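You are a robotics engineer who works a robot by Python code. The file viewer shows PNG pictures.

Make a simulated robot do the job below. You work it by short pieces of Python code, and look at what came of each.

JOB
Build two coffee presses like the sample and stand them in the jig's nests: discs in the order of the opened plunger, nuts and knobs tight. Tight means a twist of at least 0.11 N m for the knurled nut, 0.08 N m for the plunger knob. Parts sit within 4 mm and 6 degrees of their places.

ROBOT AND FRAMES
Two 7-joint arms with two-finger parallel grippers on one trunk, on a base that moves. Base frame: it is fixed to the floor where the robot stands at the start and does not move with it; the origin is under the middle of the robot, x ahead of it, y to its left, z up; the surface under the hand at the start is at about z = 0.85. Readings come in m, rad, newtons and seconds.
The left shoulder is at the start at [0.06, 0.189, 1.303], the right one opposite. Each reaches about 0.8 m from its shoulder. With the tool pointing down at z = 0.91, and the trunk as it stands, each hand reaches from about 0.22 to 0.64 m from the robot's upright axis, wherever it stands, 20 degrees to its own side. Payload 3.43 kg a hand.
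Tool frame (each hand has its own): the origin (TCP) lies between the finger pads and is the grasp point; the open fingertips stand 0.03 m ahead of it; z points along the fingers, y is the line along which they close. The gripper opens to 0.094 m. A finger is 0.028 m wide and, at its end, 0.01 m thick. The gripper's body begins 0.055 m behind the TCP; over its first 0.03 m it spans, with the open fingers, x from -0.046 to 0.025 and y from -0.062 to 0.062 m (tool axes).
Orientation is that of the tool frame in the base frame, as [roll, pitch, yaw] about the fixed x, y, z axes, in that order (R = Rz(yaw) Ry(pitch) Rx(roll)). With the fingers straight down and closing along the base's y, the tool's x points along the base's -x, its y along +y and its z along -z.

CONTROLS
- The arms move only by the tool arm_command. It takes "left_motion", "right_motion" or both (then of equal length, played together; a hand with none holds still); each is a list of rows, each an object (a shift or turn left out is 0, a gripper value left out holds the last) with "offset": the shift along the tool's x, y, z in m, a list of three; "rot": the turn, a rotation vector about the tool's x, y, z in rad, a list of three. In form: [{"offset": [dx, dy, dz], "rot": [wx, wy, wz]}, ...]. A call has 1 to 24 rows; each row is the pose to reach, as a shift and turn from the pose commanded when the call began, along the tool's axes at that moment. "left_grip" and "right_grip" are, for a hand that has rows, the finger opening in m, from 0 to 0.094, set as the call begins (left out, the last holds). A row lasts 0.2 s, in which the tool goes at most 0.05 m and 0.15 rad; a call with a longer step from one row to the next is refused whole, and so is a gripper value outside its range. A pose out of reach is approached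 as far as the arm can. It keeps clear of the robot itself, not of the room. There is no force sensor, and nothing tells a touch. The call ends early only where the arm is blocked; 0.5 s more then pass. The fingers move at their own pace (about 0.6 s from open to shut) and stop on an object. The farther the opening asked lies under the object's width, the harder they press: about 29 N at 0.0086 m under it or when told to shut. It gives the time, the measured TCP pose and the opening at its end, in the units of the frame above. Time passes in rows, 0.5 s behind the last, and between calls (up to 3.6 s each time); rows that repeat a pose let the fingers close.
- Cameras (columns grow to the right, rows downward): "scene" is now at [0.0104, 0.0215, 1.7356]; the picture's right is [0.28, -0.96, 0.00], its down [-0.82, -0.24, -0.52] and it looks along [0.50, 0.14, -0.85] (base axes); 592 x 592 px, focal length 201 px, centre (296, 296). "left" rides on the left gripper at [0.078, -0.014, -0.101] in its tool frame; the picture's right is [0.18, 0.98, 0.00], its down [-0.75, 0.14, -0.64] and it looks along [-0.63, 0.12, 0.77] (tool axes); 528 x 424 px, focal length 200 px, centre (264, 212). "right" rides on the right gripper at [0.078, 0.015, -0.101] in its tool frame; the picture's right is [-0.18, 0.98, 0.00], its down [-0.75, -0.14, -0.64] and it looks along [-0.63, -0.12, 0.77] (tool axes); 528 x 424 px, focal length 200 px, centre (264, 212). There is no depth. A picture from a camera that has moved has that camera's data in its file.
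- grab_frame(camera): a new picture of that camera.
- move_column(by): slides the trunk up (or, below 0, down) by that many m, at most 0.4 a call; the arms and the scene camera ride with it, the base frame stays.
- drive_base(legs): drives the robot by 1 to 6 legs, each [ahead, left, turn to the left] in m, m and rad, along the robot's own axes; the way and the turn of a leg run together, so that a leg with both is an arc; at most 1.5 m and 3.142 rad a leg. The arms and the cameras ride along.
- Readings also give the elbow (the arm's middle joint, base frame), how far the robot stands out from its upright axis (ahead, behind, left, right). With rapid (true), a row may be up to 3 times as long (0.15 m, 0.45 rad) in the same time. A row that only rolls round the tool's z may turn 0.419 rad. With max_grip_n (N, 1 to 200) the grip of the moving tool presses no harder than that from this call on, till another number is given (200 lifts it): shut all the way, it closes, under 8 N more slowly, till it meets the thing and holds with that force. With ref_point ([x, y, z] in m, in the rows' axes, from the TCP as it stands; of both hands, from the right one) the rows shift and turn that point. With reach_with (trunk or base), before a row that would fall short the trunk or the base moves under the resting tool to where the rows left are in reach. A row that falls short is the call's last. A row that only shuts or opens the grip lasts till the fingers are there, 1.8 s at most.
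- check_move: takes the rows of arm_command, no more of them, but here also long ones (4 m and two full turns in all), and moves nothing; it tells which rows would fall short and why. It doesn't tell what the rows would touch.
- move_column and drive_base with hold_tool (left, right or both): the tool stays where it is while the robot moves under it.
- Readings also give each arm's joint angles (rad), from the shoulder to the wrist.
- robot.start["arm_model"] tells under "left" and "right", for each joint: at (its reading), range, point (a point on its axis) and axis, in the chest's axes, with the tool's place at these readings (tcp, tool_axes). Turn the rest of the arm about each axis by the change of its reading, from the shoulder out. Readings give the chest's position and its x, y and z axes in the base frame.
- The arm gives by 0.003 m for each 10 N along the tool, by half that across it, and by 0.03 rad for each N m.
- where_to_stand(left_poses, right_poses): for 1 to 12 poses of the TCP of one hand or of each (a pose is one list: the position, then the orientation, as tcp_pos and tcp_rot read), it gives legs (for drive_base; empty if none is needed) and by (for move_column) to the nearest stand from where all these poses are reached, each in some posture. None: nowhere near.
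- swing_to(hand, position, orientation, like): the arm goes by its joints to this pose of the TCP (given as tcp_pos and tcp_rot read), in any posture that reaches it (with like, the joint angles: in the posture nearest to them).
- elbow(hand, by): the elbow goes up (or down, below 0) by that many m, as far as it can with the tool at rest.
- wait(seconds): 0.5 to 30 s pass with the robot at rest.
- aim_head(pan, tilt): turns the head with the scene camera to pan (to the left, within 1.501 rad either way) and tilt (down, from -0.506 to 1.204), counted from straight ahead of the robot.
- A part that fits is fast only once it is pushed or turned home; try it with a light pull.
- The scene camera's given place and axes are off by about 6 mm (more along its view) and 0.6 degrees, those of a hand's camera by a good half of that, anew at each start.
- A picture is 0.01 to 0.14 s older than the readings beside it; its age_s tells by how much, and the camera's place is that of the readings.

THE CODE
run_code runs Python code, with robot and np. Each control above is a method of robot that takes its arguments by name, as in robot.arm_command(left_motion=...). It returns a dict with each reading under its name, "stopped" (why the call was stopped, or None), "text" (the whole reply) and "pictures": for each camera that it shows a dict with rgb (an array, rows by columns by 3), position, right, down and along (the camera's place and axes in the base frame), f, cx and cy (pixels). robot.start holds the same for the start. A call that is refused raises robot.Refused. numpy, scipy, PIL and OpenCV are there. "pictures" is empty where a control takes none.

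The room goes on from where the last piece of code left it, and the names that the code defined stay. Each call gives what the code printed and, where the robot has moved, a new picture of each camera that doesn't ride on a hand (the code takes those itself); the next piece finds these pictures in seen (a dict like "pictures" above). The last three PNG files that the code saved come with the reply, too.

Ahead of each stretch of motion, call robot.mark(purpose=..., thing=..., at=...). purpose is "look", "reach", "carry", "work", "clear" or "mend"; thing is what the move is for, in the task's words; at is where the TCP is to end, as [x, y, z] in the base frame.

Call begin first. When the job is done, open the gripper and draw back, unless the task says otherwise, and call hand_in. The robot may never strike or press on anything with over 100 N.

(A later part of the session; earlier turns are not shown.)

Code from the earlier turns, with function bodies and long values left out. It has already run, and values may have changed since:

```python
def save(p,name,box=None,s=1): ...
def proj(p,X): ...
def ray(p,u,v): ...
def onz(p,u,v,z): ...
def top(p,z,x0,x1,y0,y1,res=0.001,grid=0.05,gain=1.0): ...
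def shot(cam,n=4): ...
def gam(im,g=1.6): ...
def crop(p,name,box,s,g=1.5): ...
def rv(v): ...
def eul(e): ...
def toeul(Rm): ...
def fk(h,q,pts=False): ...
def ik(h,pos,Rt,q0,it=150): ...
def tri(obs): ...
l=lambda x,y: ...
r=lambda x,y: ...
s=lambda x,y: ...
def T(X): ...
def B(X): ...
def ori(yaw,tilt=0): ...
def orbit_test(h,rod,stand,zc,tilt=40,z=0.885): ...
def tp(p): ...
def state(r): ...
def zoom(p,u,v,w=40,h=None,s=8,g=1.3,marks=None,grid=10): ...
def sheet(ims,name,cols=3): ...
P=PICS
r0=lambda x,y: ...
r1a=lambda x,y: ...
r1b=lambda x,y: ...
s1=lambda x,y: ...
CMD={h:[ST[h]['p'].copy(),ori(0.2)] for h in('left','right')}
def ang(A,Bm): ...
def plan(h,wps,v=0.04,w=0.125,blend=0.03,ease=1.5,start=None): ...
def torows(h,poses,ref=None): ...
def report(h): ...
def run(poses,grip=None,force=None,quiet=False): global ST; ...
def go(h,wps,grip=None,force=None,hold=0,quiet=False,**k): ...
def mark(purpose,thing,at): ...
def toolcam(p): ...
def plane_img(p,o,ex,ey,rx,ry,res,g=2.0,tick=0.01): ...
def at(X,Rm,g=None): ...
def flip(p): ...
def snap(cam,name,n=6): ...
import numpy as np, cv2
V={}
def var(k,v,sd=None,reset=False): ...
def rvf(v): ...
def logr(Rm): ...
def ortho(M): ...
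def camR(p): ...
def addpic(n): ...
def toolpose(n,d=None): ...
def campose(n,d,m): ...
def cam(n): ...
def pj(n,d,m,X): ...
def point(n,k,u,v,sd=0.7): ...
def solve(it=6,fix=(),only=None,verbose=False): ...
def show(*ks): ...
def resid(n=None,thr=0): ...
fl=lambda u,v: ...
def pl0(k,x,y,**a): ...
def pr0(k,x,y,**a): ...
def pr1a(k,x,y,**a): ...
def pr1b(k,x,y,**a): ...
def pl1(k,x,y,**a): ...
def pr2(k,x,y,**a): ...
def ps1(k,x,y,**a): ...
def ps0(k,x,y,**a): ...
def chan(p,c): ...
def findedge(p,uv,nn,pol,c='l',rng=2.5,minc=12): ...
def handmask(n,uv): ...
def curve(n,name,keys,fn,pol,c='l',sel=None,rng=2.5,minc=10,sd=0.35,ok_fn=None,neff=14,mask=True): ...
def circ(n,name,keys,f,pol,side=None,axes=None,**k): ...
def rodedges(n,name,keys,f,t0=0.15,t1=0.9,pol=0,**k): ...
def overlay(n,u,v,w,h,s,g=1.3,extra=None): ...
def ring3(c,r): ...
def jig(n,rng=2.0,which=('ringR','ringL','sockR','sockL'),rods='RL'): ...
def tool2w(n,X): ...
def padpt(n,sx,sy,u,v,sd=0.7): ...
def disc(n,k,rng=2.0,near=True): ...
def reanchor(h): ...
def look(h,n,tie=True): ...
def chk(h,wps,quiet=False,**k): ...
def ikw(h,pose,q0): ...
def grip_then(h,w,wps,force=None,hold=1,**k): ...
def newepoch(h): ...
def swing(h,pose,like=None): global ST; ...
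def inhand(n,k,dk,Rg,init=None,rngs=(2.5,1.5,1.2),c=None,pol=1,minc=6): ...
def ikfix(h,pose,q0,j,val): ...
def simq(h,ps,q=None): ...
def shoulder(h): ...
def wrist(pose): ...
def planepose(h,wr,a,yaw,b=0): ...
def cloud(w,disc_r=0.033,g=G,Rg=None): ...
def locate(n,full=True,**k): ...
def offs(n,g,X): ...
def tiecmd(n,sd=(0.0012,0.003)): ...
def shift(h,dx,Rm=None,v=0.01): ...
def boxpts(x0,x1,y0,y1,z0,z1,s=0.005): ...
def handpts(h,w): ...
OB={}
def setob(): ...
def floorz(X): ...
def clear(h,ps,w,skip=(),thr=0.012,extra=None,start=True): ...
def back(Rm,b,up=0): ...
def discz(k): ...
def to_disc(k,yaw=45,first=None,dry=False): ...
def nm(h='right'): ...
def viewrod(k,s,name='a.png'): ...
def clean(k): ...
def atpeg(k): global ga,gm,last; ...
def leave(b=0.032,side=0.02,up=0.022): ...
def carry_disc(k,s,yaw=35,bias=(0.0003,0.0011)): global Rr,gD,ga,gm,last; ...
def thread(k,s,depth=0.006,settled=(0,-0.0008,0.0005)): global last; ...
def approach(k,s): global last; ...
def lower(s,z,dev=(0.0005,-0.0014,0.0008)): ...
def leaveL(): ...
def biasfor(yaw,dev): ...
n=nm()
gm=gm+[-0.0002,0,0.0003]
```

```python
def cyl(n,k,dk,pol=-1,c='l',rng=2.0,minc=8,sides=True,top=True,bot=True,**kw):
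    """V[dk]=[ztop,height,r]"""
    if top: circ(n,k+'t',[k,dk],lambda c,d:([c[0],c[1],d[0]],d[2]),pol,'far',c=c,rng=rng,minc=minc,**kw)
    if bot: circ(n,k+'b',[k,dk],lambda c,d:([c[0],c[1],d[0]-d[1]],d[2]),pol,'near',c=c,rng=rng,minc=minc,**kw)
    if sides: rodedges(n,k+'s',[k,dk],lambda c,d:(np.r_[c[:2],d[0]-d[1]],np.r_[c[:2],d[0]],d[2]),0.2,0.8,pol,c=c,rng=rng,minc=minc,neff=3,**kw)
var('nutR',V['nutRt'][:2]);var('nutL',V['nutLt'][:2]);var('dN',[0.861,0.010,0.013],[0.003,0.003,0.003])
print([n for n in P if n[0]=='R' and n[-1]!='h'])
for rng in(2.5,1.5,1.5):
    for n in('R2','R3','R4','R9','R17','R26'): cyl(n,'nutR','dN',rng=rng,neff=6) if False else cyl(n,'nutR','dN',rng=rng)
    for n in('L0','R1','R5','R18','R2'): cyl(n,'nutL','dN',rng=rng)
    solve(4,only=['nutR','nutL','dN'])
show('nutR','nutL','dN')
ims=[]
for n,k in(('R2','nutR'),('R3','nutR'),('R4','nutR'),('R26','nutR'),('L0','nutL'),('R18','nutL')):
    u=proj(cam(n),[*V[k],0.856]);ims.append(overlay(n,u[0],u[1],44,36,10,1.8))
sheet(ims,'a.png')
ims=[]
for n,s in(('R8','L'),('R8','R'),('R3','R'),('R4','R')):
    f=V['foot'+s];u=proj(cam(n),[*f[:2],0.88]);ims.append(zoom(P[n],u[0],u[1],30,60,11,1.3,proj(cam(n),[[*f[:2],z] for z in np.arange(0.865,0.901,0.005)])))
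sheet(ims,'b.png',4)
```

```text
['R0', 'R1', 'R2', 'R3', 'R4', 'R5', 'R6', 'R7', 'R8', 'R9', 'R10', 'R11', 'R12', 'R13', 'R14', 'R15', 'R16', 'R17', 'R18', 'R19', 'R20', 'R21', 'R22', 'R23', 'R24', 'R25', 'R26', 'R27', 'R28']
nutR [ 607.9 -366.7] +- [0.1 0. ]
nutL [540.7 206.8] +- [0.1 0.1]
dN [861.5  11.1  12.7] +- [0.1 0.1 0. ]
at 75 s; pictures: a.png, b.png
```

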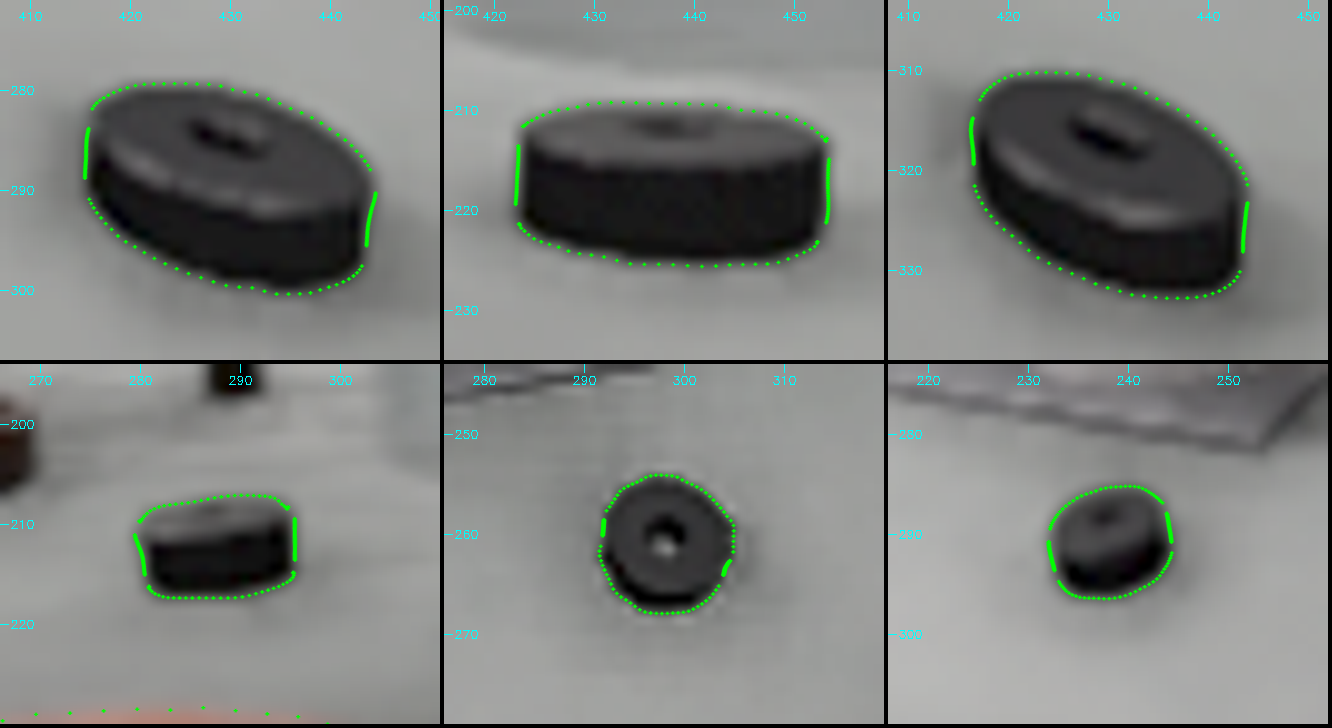

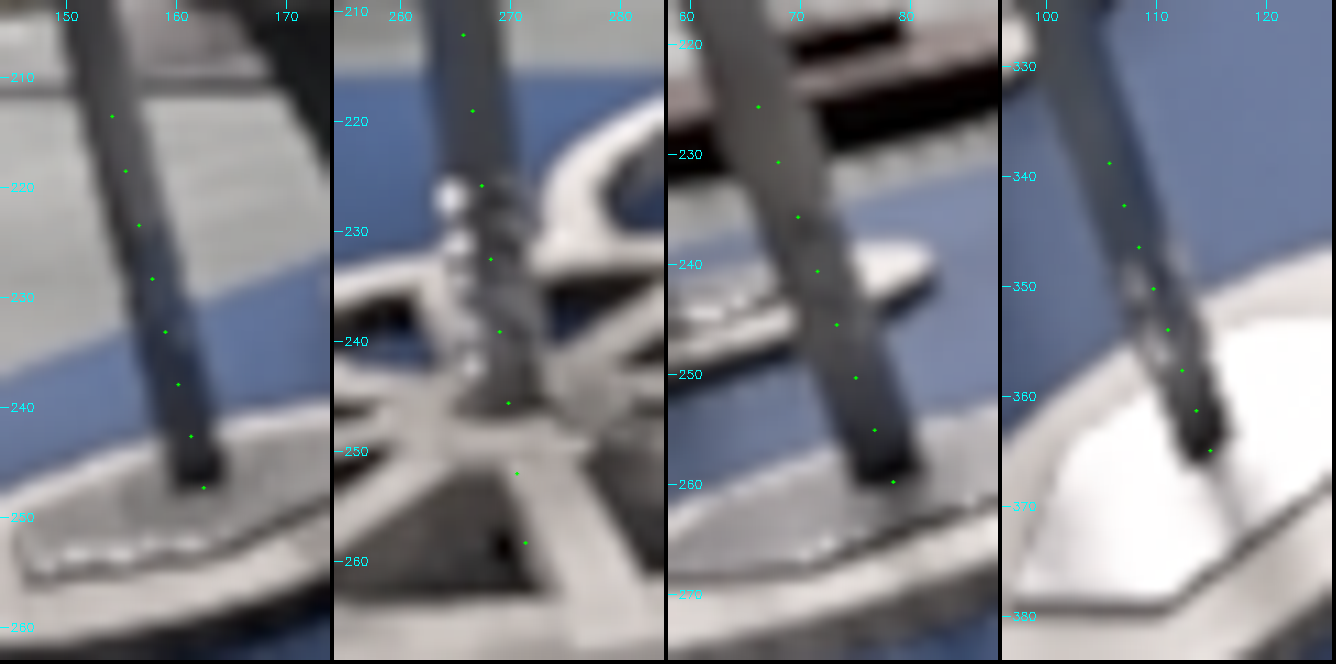

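```python
print('opened rod',tri([(cam('R13'),1364/3,150+60/3),(cam('R22'),1412/3,150+100/3)]))
def vline(obs):
    A=[];b=[]
    for n,u,v in obs:
        c=cam(n);d=ray(c,u,v);nn=np.array([-d[1],d[0]]);nn/=np.linalg.norm(nn);A.append(nn);b.append(nn@c['position'][:2])
    x=np.linalg.lstsq(np.array(A),np.array(b),rcond=None)[0]
    zs=[]
    for n,u,v in obs:
        c=cam(n);d=ray(c,u,v);zs.append(c['position'][2]+d[2]*np.linalg.norm(x-c['position'][:2])/np.linalg.norm(d[:2]))
    return x,np.array(A)@x-b,np.array(zs)
print(vline([('R13',1364/3,150+60/3),('R22',1412/3,150+100/3),('S2',441.5,303)] if 'd_S2' in V else [('R13',1364/3,150+60/3),('R22',1412/3,150+100/3)]))
# beakers, from their side edges
print('beak1',vline([('R2',(1035+1215)/5,520/2.5),('R3',(1246+1478)/6,156+120/3),('R9',(1246+1420)/6,150+100/3)]))
print('knobR',vline([('R2',929/2.5,572/2.5),('R8',64+1137/3,160+50/3),('R5',64+1119/3,156+296/3),('R26',867/3,150+116/3),('R4',64+928/3,156+276/3)]))
print('baseR',vline([('R2',846/2.5,634/2.5),('R4',64+831/3,156+356/3),('R5',64+1100/3,156+385/3),('R26',751/3,150+155/3)]))
print('sample',vline([('R4',64+645/3,156+98/3),('R18',1237/3,156+117/3)]))
GN=np.array([0.0107,0,0.0275])
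```

```text
opened rod (array([ 0.5525, -0.4714,  0.8984]), [array([-0.6,  0.4]), array([ 0.9, -0.6])])
(array([ 0.5813, -0.4752]), array([-0.0002,  0.0002, -0.    ]), array([0.896 , 0.8939, 1.0474]))
beak1 (array([ 0.6462, -0.3825]), array([ 0.0001, -0.0001, -0.    ]), array([0.943 , 0.871 , 0.8717]))
knobR (array([ 0.7605, -0.2835]), array([-0.0003,  0.    , -0.0001, -0.    ,  0.0003]), array([0.8711, 0.8705, 0.8736, 0.872 , 0.8742]))
baseR (array([ 0.6543, -0.2504]), array([ 0.0002,  0.0003, -0.0003, -0.0003]), array([0.8597, 0.8638, 0.8631, 0.8627]))
sample (array([ 0.7144, -0.1047]), array([0., 0.]), array([1.0082, 1.0077]))
at 75 s; pictures: none, as the robot has not moved
```

```python
OB['opened']=(0.5813,-0.4752,0.043,1.06);OB['sample']=(0.7144,-0.1047,0.043,1.04);OB['baseR']=(0.6543,-0.2504,0.042,0.865);OB['beak1']=(0.70,-0.385,0.04,0.99)
OB['lid1']=(0.423,0.248,0.042,0.875);OB['lid2']=(0.6245,0.0665,0.042,0.875)
lower('L',0.8852,dev=(0.0003,-0.0012,0.0006))
OB['stackL']=(*V['footL'][:2],0.035,0.880)
n=nm();look('right',n);sheet([overlay(n,272,260,240,100,4)],'a.png')
XN=np.r_[V['nutR'],0.8565]
def orbit(c,y0,y1,z0,z1,g,tilt=38,step=8,v=0.04):
    n=max(1,int(np.ceil(abs(y1-y0)/step)))
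    return [at([c[0],c[1],z0+(z1-z0)*i/n],ori(y0+(y1-y0)*i/n,tilt),g) for i in range(1,n+1)]
for yaw in(-25,-10,0,8):
    Rn=ori(yaw,38)
    wp=leaveL()[:2]+[at([0.43,-0.17,1.05],ori(25,38)),at(XN+[0,0,0.05]+back(Rn,0.01),Rn,GN),at(XN,Rn,GN)+(0.018,)]
    ps=plan('right',wp);print(yaw,end=' ');clear('right',ps[3:],0.05,thr=0.025,start=False);print(np.round(simq('right',ps)[-1],2))
    wp2=[at(XN+[0,0,0.03],Rn,GN),at(V['tipR']+[0.04,-0.05,0.03],ori(35,38),GN),at(V['tipR']+[0,0,0.012],ori(35,38),GN),at([*V['tipR'][:2],0.89],ori(35,38),GN)]
    chk('right',wp+wp2)
```

```text
clear: {'body-rodL': (np.float64(4.6), 5), 'finger-sockL': (np.float64(11.9), 6), 'finger-floor': (np.float64(15.1), 6)}
7 rows: every row is in reach
right t=77.0 p [0.3608 0.0251 0.9073] dev mm [ 0.  -3.1  0.9] mrad [-4.1  2.3 -0.9] w 0.0673 q [-0.87  0.88  0.84  1.6   0.22 -0.84  0.06]
-25 clear: {'finger-rodL': (np.float64(11.0), 0), 'finger-rodR': (np.float64(20.7), 4), 'body-opened': (np.float64(12.1), 16), 'finger-floor': (np.float64(1.5), 16), 'finger-opened': (np.float64(23.8), 16), 'cam-pegW1': (np.float64(23.3), 16)}
[ 0.16  1.2   0.52  1.17  0.43 -0.42 -0.17  0.  ]
35 rows: every row is in reach
-10 clear: {'finger-rodL': (np.float64(10.9), 0), 'finger-rodR': (np.float64(20.5), 4), 'body-opened': (np.float64(6.4), 15), 'finger-opened': (np.float64(20.4), 16), 'finger-floor': (np.float64(1.5), 16), 'cam-pegG2': (np.float64(17.7), 16)}
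[ 0.25  1.18  0.55  1.17 -0.1  -0.42  0.04  0.  ]
36 rows: every row is in reach
0 clear: {'finger-rodL': (np.float64(10.8), 0), 'finger-rodR': (np.float64(20.5), 4), 'body-opened': (np.float64(3.5), 16), 'finger-opened': (np.float64(16.5), 15), 'finger-floor': (np.float64(1.5), 16), 'wrist-opened': (np.float64(23.6), 16), 'cam-pegG2': (np.float64(16.0), 16)}
[ 0.3   1.2   0.51  1.18 -0.46 -0.43  0.18  0.  ]
36 rows: every row is in reach
8 clear: {'finger-rodL': (np.float64(10.8), 0), 'finger-rodR': (np.float64(20.4), 4), 'body-opened': (np.float64(-1.3), 16), 'finger-opened': (np.float64(11.7), 15), 'wrist-opened': (np.float64(12.7), 16), 'finger-floor': (np.float64(1.5), 16), 'cam-pegG2': (np.float64(18.4), 16)}
[ 0.35  1.24  0.45  1.19 -0.74 -0.44  0.29  0.  ]
36 rows: every row is in reach
at 77 s; pictures: scene, a.png
```

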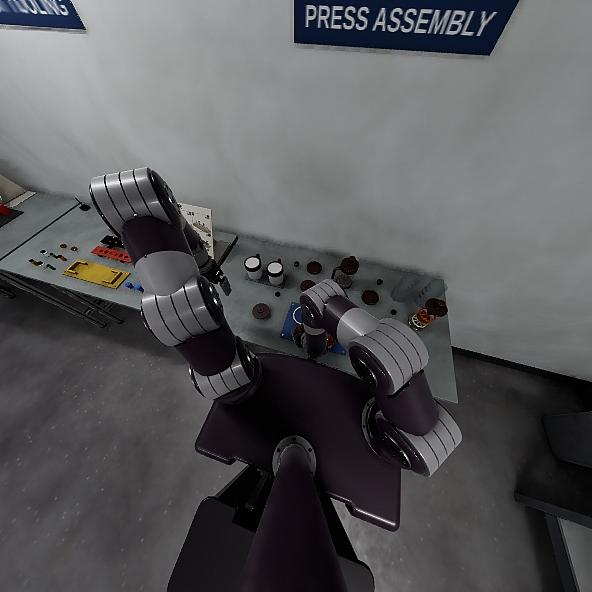

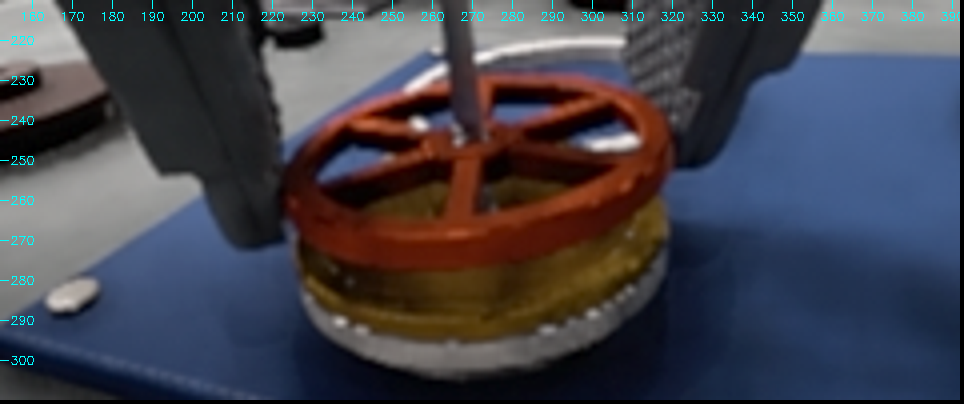

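```python
Rn=ori(-35,38)
wp=leaveL()[:2]+[at([0.44,-0.17,1.05],ori(10,38)),at(XN+[0,0,0.035]+back(Rn,0.015),Rn,GN)]
ps=plan('right',wp);c=clear('right',ps,0.077,thr=0.025)
wp2=[at(XN,Rn,GN),at(XN+[0,0,0.03],Rn,GN),at(V['tipR']+[0.04,-0.05,0.03],ori(35,38),GN),at(V['tipR']+[0,0,0.012],ori(35,38),GN),at([*V['tipR'][:2],0.89],ori(35,38),GN)]
if chk('right',wp+wp2) and c>0.003:
    mark('clear','orange disc',wp[0][0]);mark('reach','knurled nut',at(XN,Rn,GN)[0])
    run({'right':[tuple(CMD['right'])]+ps},{'right':0.077})
    last=nm();look('right',last)
    for rng in(3,1.5): cyl(last,'nutR','dN',rng=rng);solve(4,only=['d_'+last])
    offs(last,GN,XN)
    sheet([overlay(last,264,290,528,268,3)],'a.png')
```

```text
clear: {'finger-floor': (np.float64(18.8), 0), 'finger-sockL': (np.float64(18.1), 0), 'finger-stackL': (np.float64(2.5), 0), 'body-rodL': (np.float64(5.7), 0), 'finger-rodL': (np.float64(23.8), 4), 'finger-opened': (np.float64(22.4), 17)}
35 rows: every row is in reach
at 77 s; pictures: scene
```

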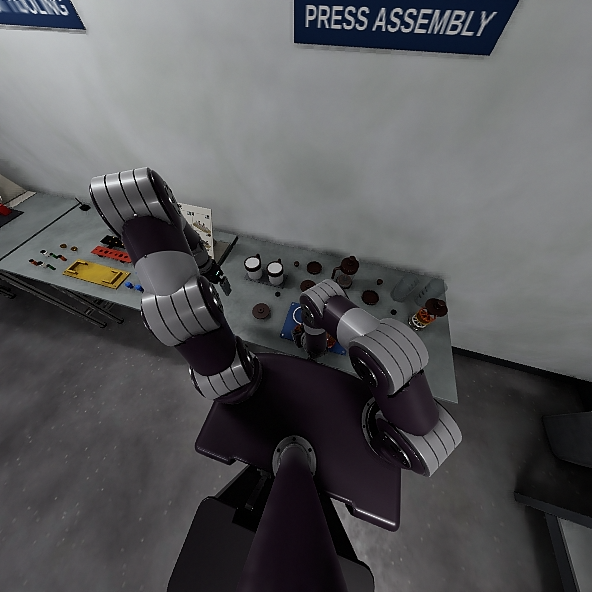

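```python
mark('clear','orange disc',wp[0][0]);mark('reach','knurled nut',at(XN,Rn,GN)[0])
run({'right':[tuple(CMD['right'])]+ps},{'right':0.078})
last=nm();look('right',last)
for rng in(3,1.5): cyl(last,'nutR','dN',rng=rng);solve(4,only=['d_'+last])
offs(last,GN,XN)
sheet([overlay(last,264,290,528,268,3)],'a.png')
```

```text
right t=81.8 p [ 0.5885 -0.3555  0.9197] dev mm [-0.1 -2.3 -0.1] mrad [ 1.7  1.6 -4.4] w 0.0779 q [ 0.09  1.08  0.51  1.32  0.74 -0.47 -0.26]
part-target mm [-12.14   7.11  36.21]  true-cmd mm [ 0.15 -1.49  1.21] mrad [ 0.8  0.1 -3.6]
at 82 s; pictures: scene, a.png
```

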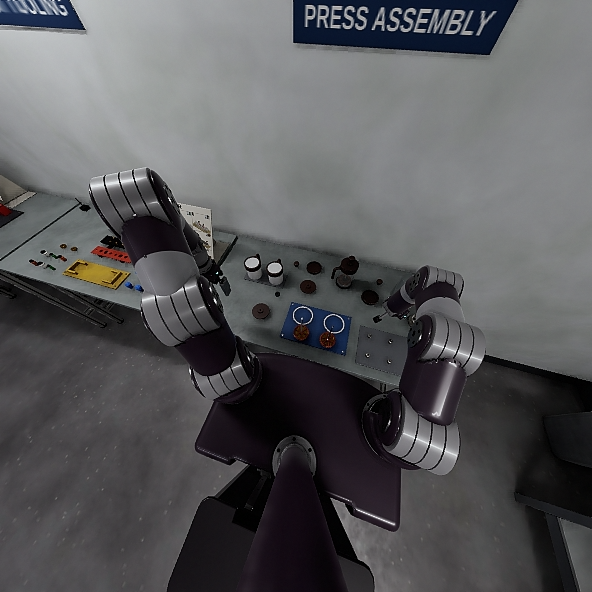

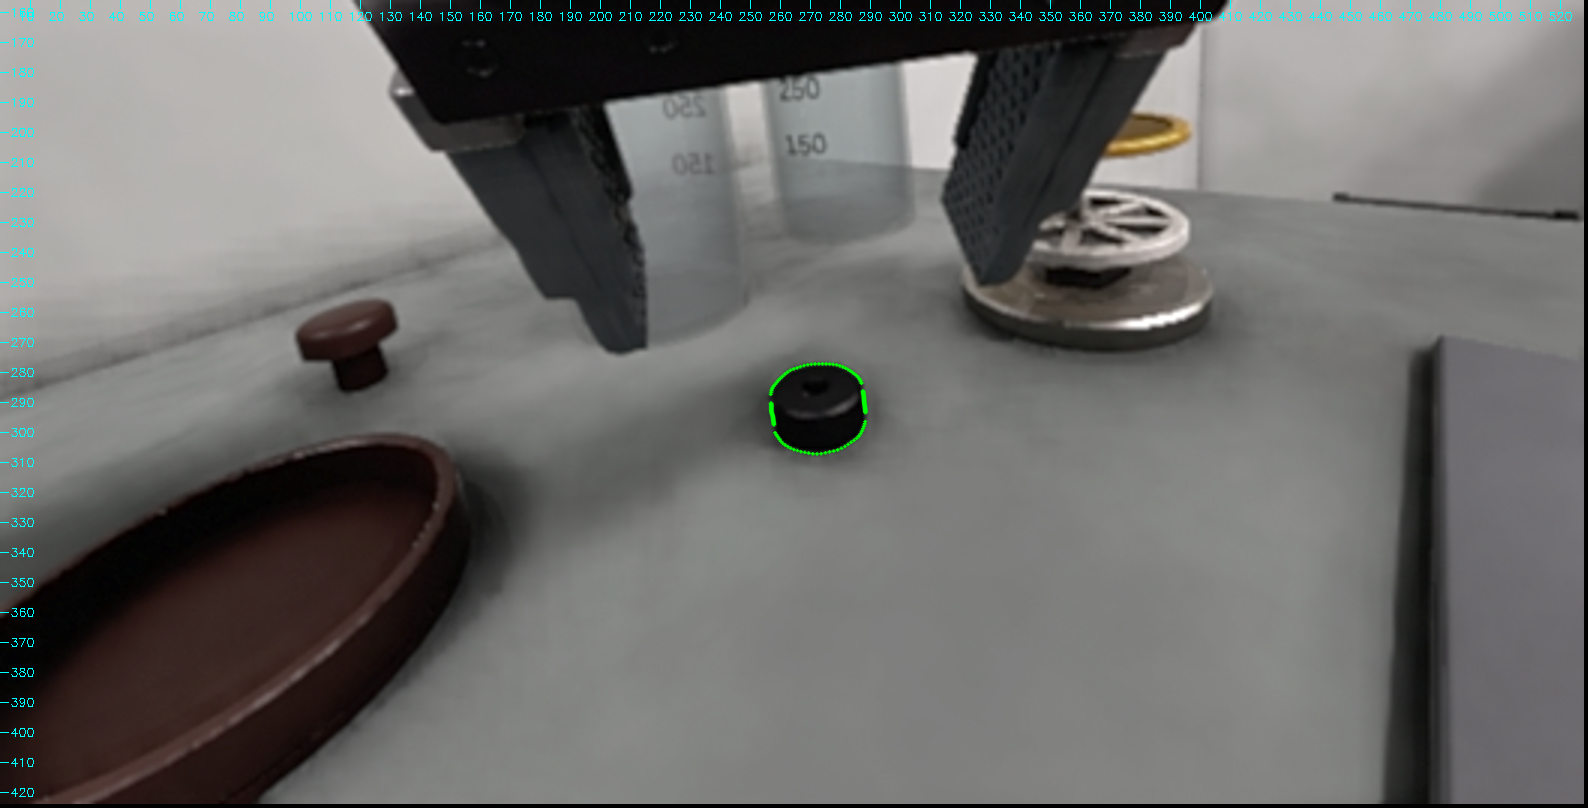

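```python
tgt=XN-[0.0002,-0.0014,0.0009]
wp=[at(tgt+[0,0,0.012],Rn,GN)+(0.02,),at(tgt,Rn,GN)+(0.008,)]
clear('right',plan('right',wp),0.045,thr=0.025)
go('right',wp,grip=0.042)
last=nm();look('right',last);npk=last
for rng in(3,1.5): cyl(last,'nutR','dN',rng=rng,mask=False);solve(4,only=['d_'+last])
offs(last,GN,XN)
t,Rt=toolpose(last);gm=Rt.T@(np.r_[V['nutR'],V['dN'][0]-V['dN'][1]/2]-t);print(gm)
sheet([overlay(last,272,245,120,80,8,2.0)],'a.png')
```

```text
clear: {'finger-floor': (np.float64(0.6), 3), 'body-opened': (np.float64(21.2), 2), 'cam-pegW1': (np.float64(21.4), 3)}
right t=83.3 p [ 0.6004 -0.3623  0.8857] dev mm [-0.3 -1.8  1.8] mrad [ 1.1  0.7 -5.4] w 0.0423 q [ 0.11  1.23  0.46  1.19  0.77 -0.45 -0.3 ]
part-target mm [0.33 0.3  0.23]  true-cmd mm [ 0.53 -1.1   1.13] mrad [ 0.9  0.4 -4.5]
[ 0.0113 -0.0004  0.0281]
at 83 s; pictures: scene, a.png
```

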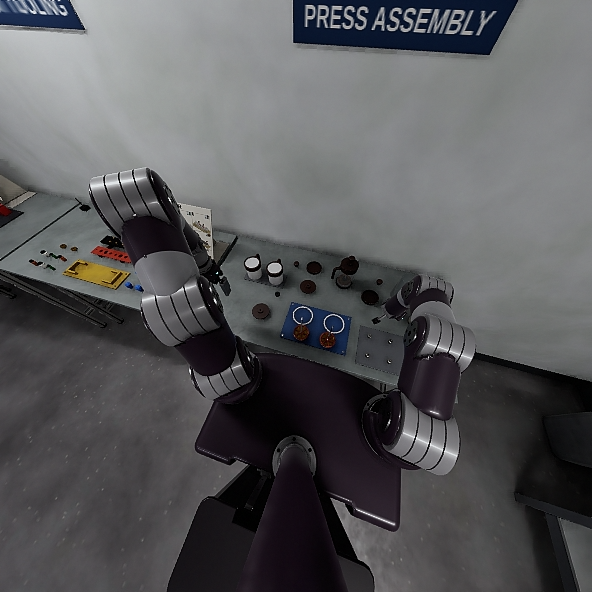

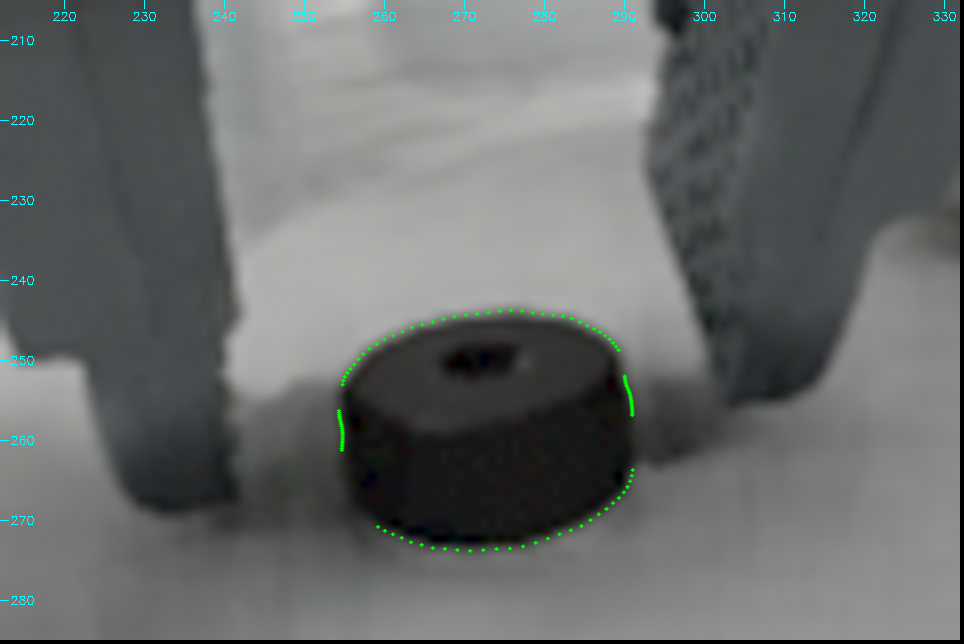

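```python
Rr=ori(45,38);gN=gm*[1,0,1];tipb=V['tipR']+[0.0,0.0012,0]
wpc=[at(XN+[0,0,0.03]+back(Rn,0.008),Rn,gN)+(0.02,),at([0.50,-0.25,1.0],ori(5,38),gN),at(tipb+[0.03,-0.04,0.035],Rr,gN),at(tipb+[0,0,0.03],Rr,gN),at(tipb+[0,0,0.013],Rr,gN)+(0.012,)]
ps=plan('right',wpc);clear('right',ps,0.025,thr=0.02)
def chkposes(h,ps): 
    t=robot.check_move(**{h+'_motion':torows(h,ps)})['text'];return t[:200]
cR=V['footR'][:2]
for ymax in(150,165,180):
    pp=[w[:2] for w in wpc[1:]]+orbit(cR,45,ymax,1.01,0.9,gN,step=25)+orbit(cR,ymax,-50,0.89,0.884,gN,step=20)
    print(ymax,len(pp),chkposes('right',pp))
o=orbit(cR,180,-60,0.885,0.885,gN,step=10)
for i in(0,3,18,19,20,21,22,23): print(170-10*i,end=' ');clear('right',[o[i]],0.04,thr=0.02,start=False,skip=('stackR','sockR'))
print(np.round(simq('right',[w[:2] for w in wpc]+orbit(cR,45,170,1.01,0.9,gN,step=25)+o[::2]),2))
```

```text
clear: {'finger-floor': (np.float64(2.7), 0), 'finger-rodR': (np.float64(12.7), 16)}
150 19 right hand would fall short: row 9, 10 (row 9: joint 5 at its end (1 is at the shoulder); short by 0.006 m and 1.553 rad; another posture of the arm reaches the last pose; with reach_with the robot lo
165 20 right hand would fall short: row 9, 10, 11 (row 9: joint 5 at its end (1 is at the shoulder); short by 0.005 m and 1.292 rad; another posture of the arm reaches the last pose; with reach_with the robo
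180 22 right hand would fall short: row 9, 10, 11, 12 (row 9: joint 5 at its end (1 is at the shoulder); short by 0.005 m and 1.414 rad; another posture of the arm reaches the last pose; with reach_with the 
170 clear: {'finger-rodR': (np.float64(16.5), 0), 'body-rodR': (np.float64(3.1), 0)}
140 clear: {'finger-rodR': (np.float64(16.5), 0), 'body-rodR': (np.float64(3.4), 0)}
-10 clear: {'finger-rodR': (np.float64(16.5), 0), 'body-rodR': (np.float64(3.6), 0)}
-20 clear: {'finger-rodR': (np.float64(16.5), 0), 'body-rodR': (np.float64(3.5), 0)}
-30 clear: {'finger-rodR': (np.float64(16.5), 0), 'body-rodR': (np.float64(3.4), 0)}
-40 clear: {'finger-rodR': (np.float64(16.5), 0), 'body-rodR': (np.float64(3.3), 0)}
-50 clear: {'finger-rodR': (np.float64(16.5), 0), 'body-rodR': (np.float64(3.2), 0), 'body-rodL': (np.float64(12.1), 0), 'wrist-rodL': (np.float64(18.8), 0)}
-60 clear: {'finger-rodR': (np.float64(16.5), 0), 'body-rodR': (np.float64(3.1), 0), 'body-rodL': (np.float64(12.2), 0), 'wrist-rodL': (np.float64(2.9), 0)}
[[ 0.09  1.11  0.49  1.29  0.76 -0.46 -0.29  0.  ]
 [ 0.05  0.42  0.84  1.83 -0.14 -0.61  0.01  0.  ]
 [-0.13  0.15  0.8   2.16 -0.69 -0.64  0.03  0.  ]
 [-0.35  0.09  0.89  2.18 -0.43 -0.67 -0.01  0.  ]
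 [-0.35  0.14  0.93  2.13 -0.4  -0.72 -0.04  0.  ]
 [-0.15  0.41  0.9   1.92 -0.98 -0.71 -0.13  0.  ]
 [-0.09  0.65  0.7   1.8  -1.56 -0.66 -0.01  0.  ]
 [-0.13  0.88  0.49  1.66 -2.09 -0.71  0.16  0.  ]
 [-0.21  1.06  0.36  1.49 -2.49 -0.84  0.24  0.  ]
 [-0.32  1.22  0.27  1.31 -2.78 -0.98  0.2   0.  ]
 [-0.32  1.27  0.26  1.27 -2.78 -0.97  0.19  0.  ]
 [-0.23  1.2   0.33  1.37 -2.55 -0.85  0.22  0.  ]
 [-0.16  1.12  0.42  1.48 -2.23 -0.73  0.16  0.  ]
 [-0.11  1.02  0.57  1.56 -1.81 -0.66 -0.01  0.  ]
 [-0.09  0.91  0.76  1.6  -1.32 -0.68 -0.2   0.  ]
 [-0.15  0.81  0.94  1.63 -0.86 -0.8  -0.29  0.  ]
 [-0.29  0.77  1.04  1.66 -0.43 -0.95 -0.22  0.  ]
 [-0.52  0.75  1.08  1.68  0.   -1.03 -0.    0.  ]
 [-0.75  0.77  1.05  1.66  0.43 -0.95  0.22  0.  ]
 [-0.9   0.81  0.94  1.63  0.86 -0.8   0.29  0.  ]
 [-0.95  0.9   0.77  1.59  1.33 -0.68  0.19  0.  ]
 [-0.94  1.02  0.57  1.56  1.81 -0.66  0.    0.  ]]
at 83 s; pictures: scene
```

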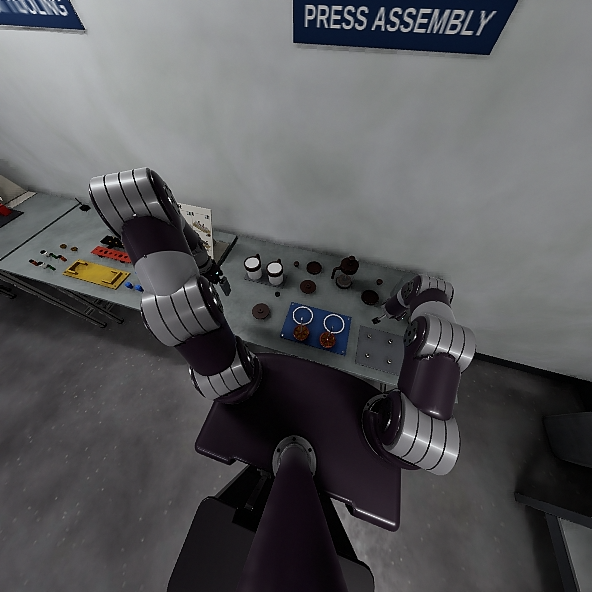

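```python
TN=43
def gcorner(tilt,fwd,up):
    s,c=np.sin(np.radians(tilt)),np.cos(np.radians(tilt));return np.array([0.014-(fwd*c+up*s),0,0.030-(up*c-fwd*s)])
GN=gcorner(TN,0.0005,0.004);print(GN)
Rn=ori(-35,TN);Rr=ori(45,TN);gN=GN
def wpcarry(gN): return [at(XN+[0,0,0.035]+back(Rn,0.008),Rn,gN)+(0.02,),at([0.50,-0.25,1.0],ori(5,TN),gN),at(tipb+[0.03,-0.04,0.035],Rr,gN),at(tipb+[0,0,0.03],Rr,gN),at(tipb+[0,0,0.013],Rr,gN)+(0.012,)]
wpc=wpcarry(gN)
for ymax in(120,130,140,150):
    pp=[w[:2] for w in wpc[1:]]+orbit(cR,45,ymax,1.01,0.9,gN,TN,step=15)+orbit(cR,ymax,-50,0.89,0.884,gN,TN,step=17)
    print(ymax,len(pp),chkposes('right',pp[:24]))
clear('right',plan('right',[at(XN,Rn,GN)]+wpc),0.025,thr=0.02)
o=orbit(cR,150,-60,0.884,0.884,gN,TN,step=10)
for i in(0,3,16,17,18,19,20): print(140-10*i,end=' ');clear('right',[o[i]],0.04,thr=0.025,start=False,skip=('stackR','sockR'))
```

```text
[0.0109 0.     0.0274]
120 19 every row is in reach
130 21 every row is in reach
140 23 every row is in reach
150 23 right hand would fall short: row 11, 12 (row 11: joint 5 at its end (1 is at the shoulder); short by 0.005 m and 1.588 rad; another posture of the arm reaches the last pose; with reach_with the robot 
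clear: {'finger-floor': (np.float64(0.7), 0), 'cam-pegW1': (np.float64(14.9), 0), 'finger-rodR': (np.float64(12.1), 17)}
140 clear: {'finger-floor': (np.float64(21.0), 0), 'finger-rodR': (np.float64(16.5), 0), 'body-rodR': (np.float64(11.8), 0)}
110 clear: {'finger-floor': (np.float64(21.0), 0), 'finger-rodR': (np.float64(16.6), 0), 'finger-ringR': (np.float64(23.6), 0), 'body-rodR': (np.float64(12.0), 0)}
-20 clear: {'finger-floor': (np.float64(21.0), 0), 'finger-rodR': (np.float64(16.5), 0), 'body-rodR': (np.float64(11.9), 0)}
-30 clear: {'finger-floor': (np.float64(21.0), 0), 'finger-rodR': (np.float64(16.5), 0), 'body-rodR': (np.float64(11.8), 0)}
-40 clear: {'finger-floor': (np.float64(21.0), 0), 'finger-rodR': (np.float64(16.5), 0), 'body-rodR': (np.float64(11.7), 0)}
-50 clear: {'finger-floor': (np.float64(21.0), 0), 'finger-rodR': (np.float64(16.5), 0), 'body-rodR': (np.float64(11.6), 0), 'body-rodL': (np.float64(11.8), 0), 'wrist-rodL': (np.float64(19.0), 0)}
-60 clear: {'finger-floor': (np.float64(21.0), 0), 'finger-rodR': (np.float64(16.5), 0), 'body-rodR': (np.float64(11.5), 0), 'body-rodL': (np.float64(4.8), 0), 'wrist-rodL': (np.float64(1.7), 0)}
at 83 s; pictures: scene
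```

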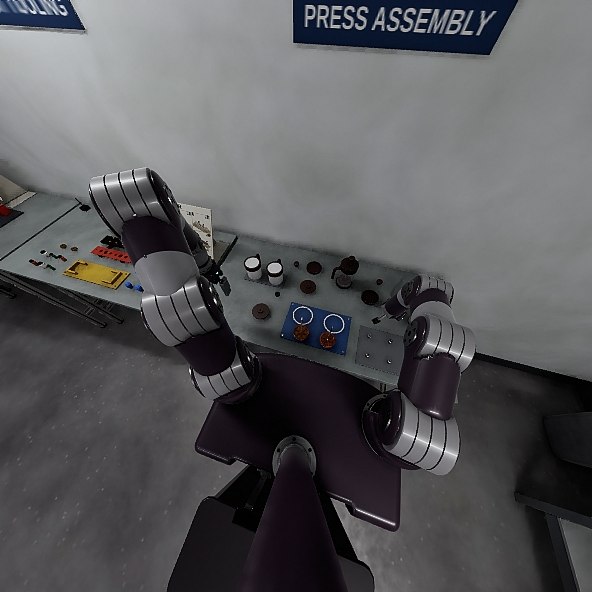

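```python
go('right',[at(tgt-[0.0002,0.0002,0.0002],Rn,GN)])
last=nm();look('right',last);npk=last
for rng in(2,1.5): cyl(last,'nutR','dN',rng=rng,mask=False);solve(4,only=['d_'+last])
t,Rt=toolpose(last);gm=Rt.T@(np.r_[V['nutR'],V['dN'][0]-V['dN'][1]/2]-t);print(gm)
gN=gm*[1,0,1];wpc=wpcarry(gN)
mark('carry','knurled nut',at([*cR,0.89],Rr,gN)[0])
if chk('right',wpc):
    grip_then('right',0.015,wpc)
    last=nm();look('right',last);locate(last,False,which=('ringL','ringR'))
    d=offs(last,gN,V['tipR']);t,Rt=toolpose(last);c=t+Rt@gN
    ex=np.r_[ring3(c+[0,0,0.0055],0.0038)[::4],ring3(c+[0,0,0.0055],0.0127)[::2],ring3(c-[0,0,0.0055],0.0127)[::2],[V['tipR']+[0,0,-z] for z in np.arange(0,0.04,0.005)]]
    sheet([overlay(last,272,270,80,90,8,2.0,extra=ex),overlay(last,272,270,80,90,8,2.0,extra=ex[-1:])],'a.png')
```

```text
right t=84.1 p [ 0.5973 -0.3619  0.8848] dev mm [-1.4 -2.5  1.9] mrad [-1.6 -6.8 -1.3] w 0.0423 q [ 0.09  1.23  0.52  1.18  0.68 -0.58 -0.2 ]
[0.012  0.0002 0.0271]
17 rows: every row is in reach
right t=88.3 p [ 0.3644 -0.0926  1.068 ] dev mm [1.  0.1 0.6] mrad [-1.7 -1.  -0.6] w 0.0242 q [-0.3   0.27  0.86  2.21 -0.4  -0.93 -0.12]
part-target mm [ 0.88  0.36 13.39]  true-cmd mm [ 0.88 -0.84  0.39] mrad [-2.4 -2.6 -2.7]
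at 88 s; pictures: scene, a.png
```

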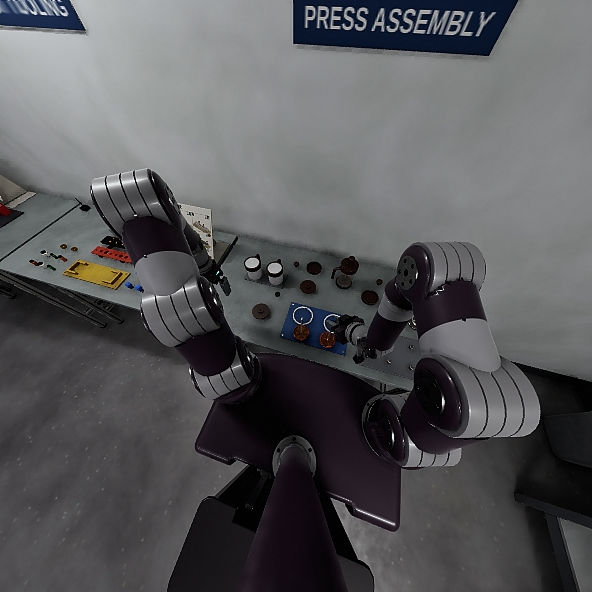

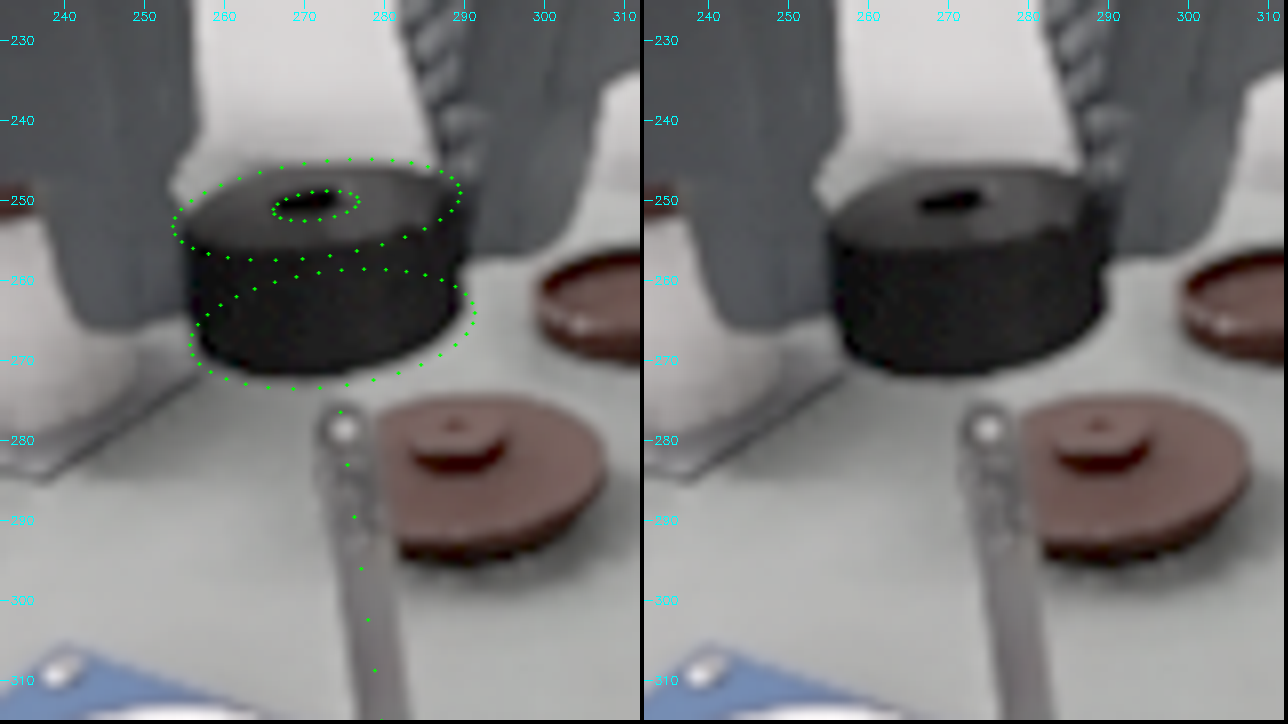

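```python
def viewnut(n,g,s,name='a.png'):
    t,Rt=toolpose(n);c=t+Rt@g
    ex=np.r_[ring3(c+[0,0,0.005],0.0038)[::4],ring3(c+[0,0,0.005],0.0121)[::2],ring3(c-[0,0,0.005],0.0121)[::2],[V['tip'+s]+[0,0,-z] for z in np.arange(0,0.04,0.005)]]
    u=proj(cam(n),c);sheet([overlay(n,u[0],u[1]+5,80,70,8,2.0,extra=ex),overlay(n,u[0],u[1]+5,80,70,8,2.0,extra=ex[-1:])],name)
dd=d-[0.0003,0,0]
go('right',[shift('right',[-dd[0],-dd[1],0.007-d[2]],v=0.005),shift('right',[-dd[0],-dd[1],-0.003-d[2]],v=0.004)],ease=0.5,blend=0)
last=nm();look('right',last);locate(last,False,which=('ringL','ringR'),rods='L');d=offs(last,gN,V['tipR']);viewnut(last,gN,'R')
```

```text
right t=90.2 p [ 0.3631 -0.0929  1.0519] dev mm [0.2 0.2 0.8] mrad [-2.7 -2.  -0.9] w 0.0242 q [-0.3   0.32  0.9   2.16 -0.39 -0.97 -0.14]
part-target mm [-0.25  0.39 -2.7 ]  true-cmd mm [ 0.32 -0.45  0.68] mrad [-3.5 -2.  -1.2]
at 90 s; pictures: scene, a.png
```

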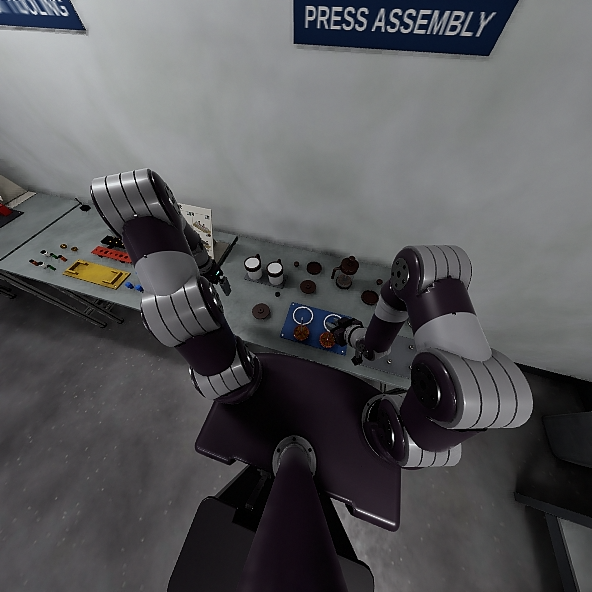

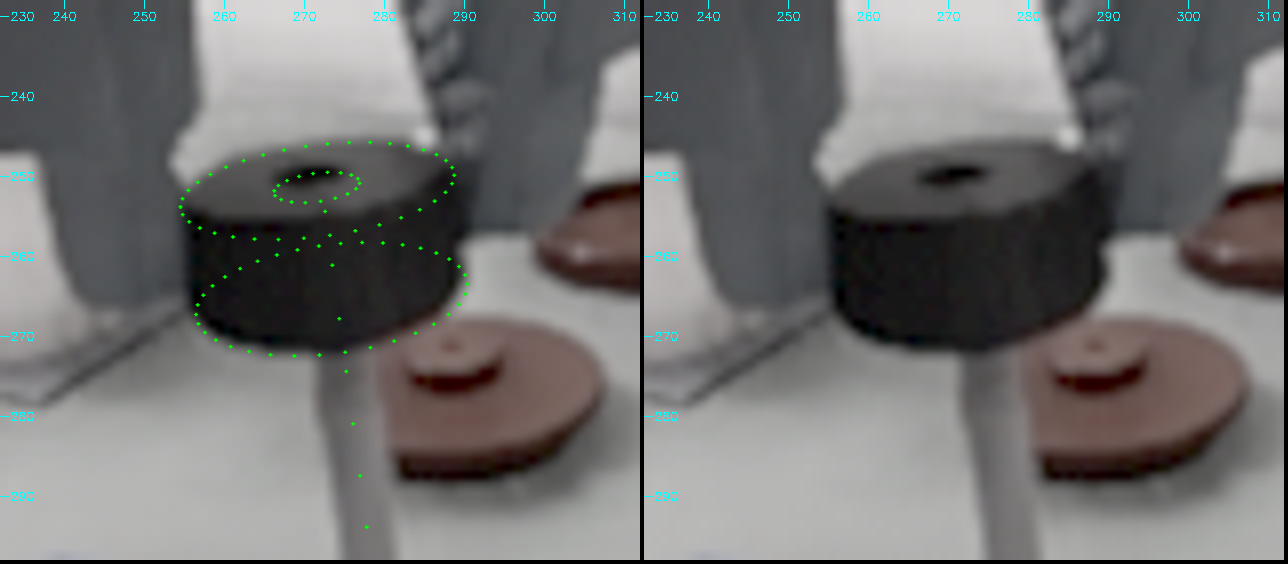

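```python
cc=V['footR'][:2]-[0.0003,-0.0006]
wp=[at([*cc,1.005],Rr,gN)+(0.015,)]+orbit(cc,45,135,1.005,0.915,gN,TN,step=6)+[at([*cc,0.8975],ori(135,TN),gN)+(0.008,)]
if chk('right',wp,blend=0.005):
    go('right',wp,blend=0.005)
    last=nm();look('right',last)
    sheet([overlay(last,264,290,528,268,3,extra=np.r_[ring3([*V['ringR'],V['ringd'][0]],0.0475),ring3([*V['footR'][:2],0.879],0.0337),ring3([*V['footL'][:2],0.879],0.0337)])],'b.png')
    viewnut(last,gN,'R')
```

```text
17 rows: every row is in reach
right t=94.2 p [ 0.3766 -0.095   0.9265] dev mm [-0.3 -1.5  1. ] mrad [-0.5  1.2 -5.5] w 0.0242 q [-0.13  1.16  0.36  1.45 -2.34 -0.86  0.18]
at 94 s; pictures: scene, b.png, a.png
```

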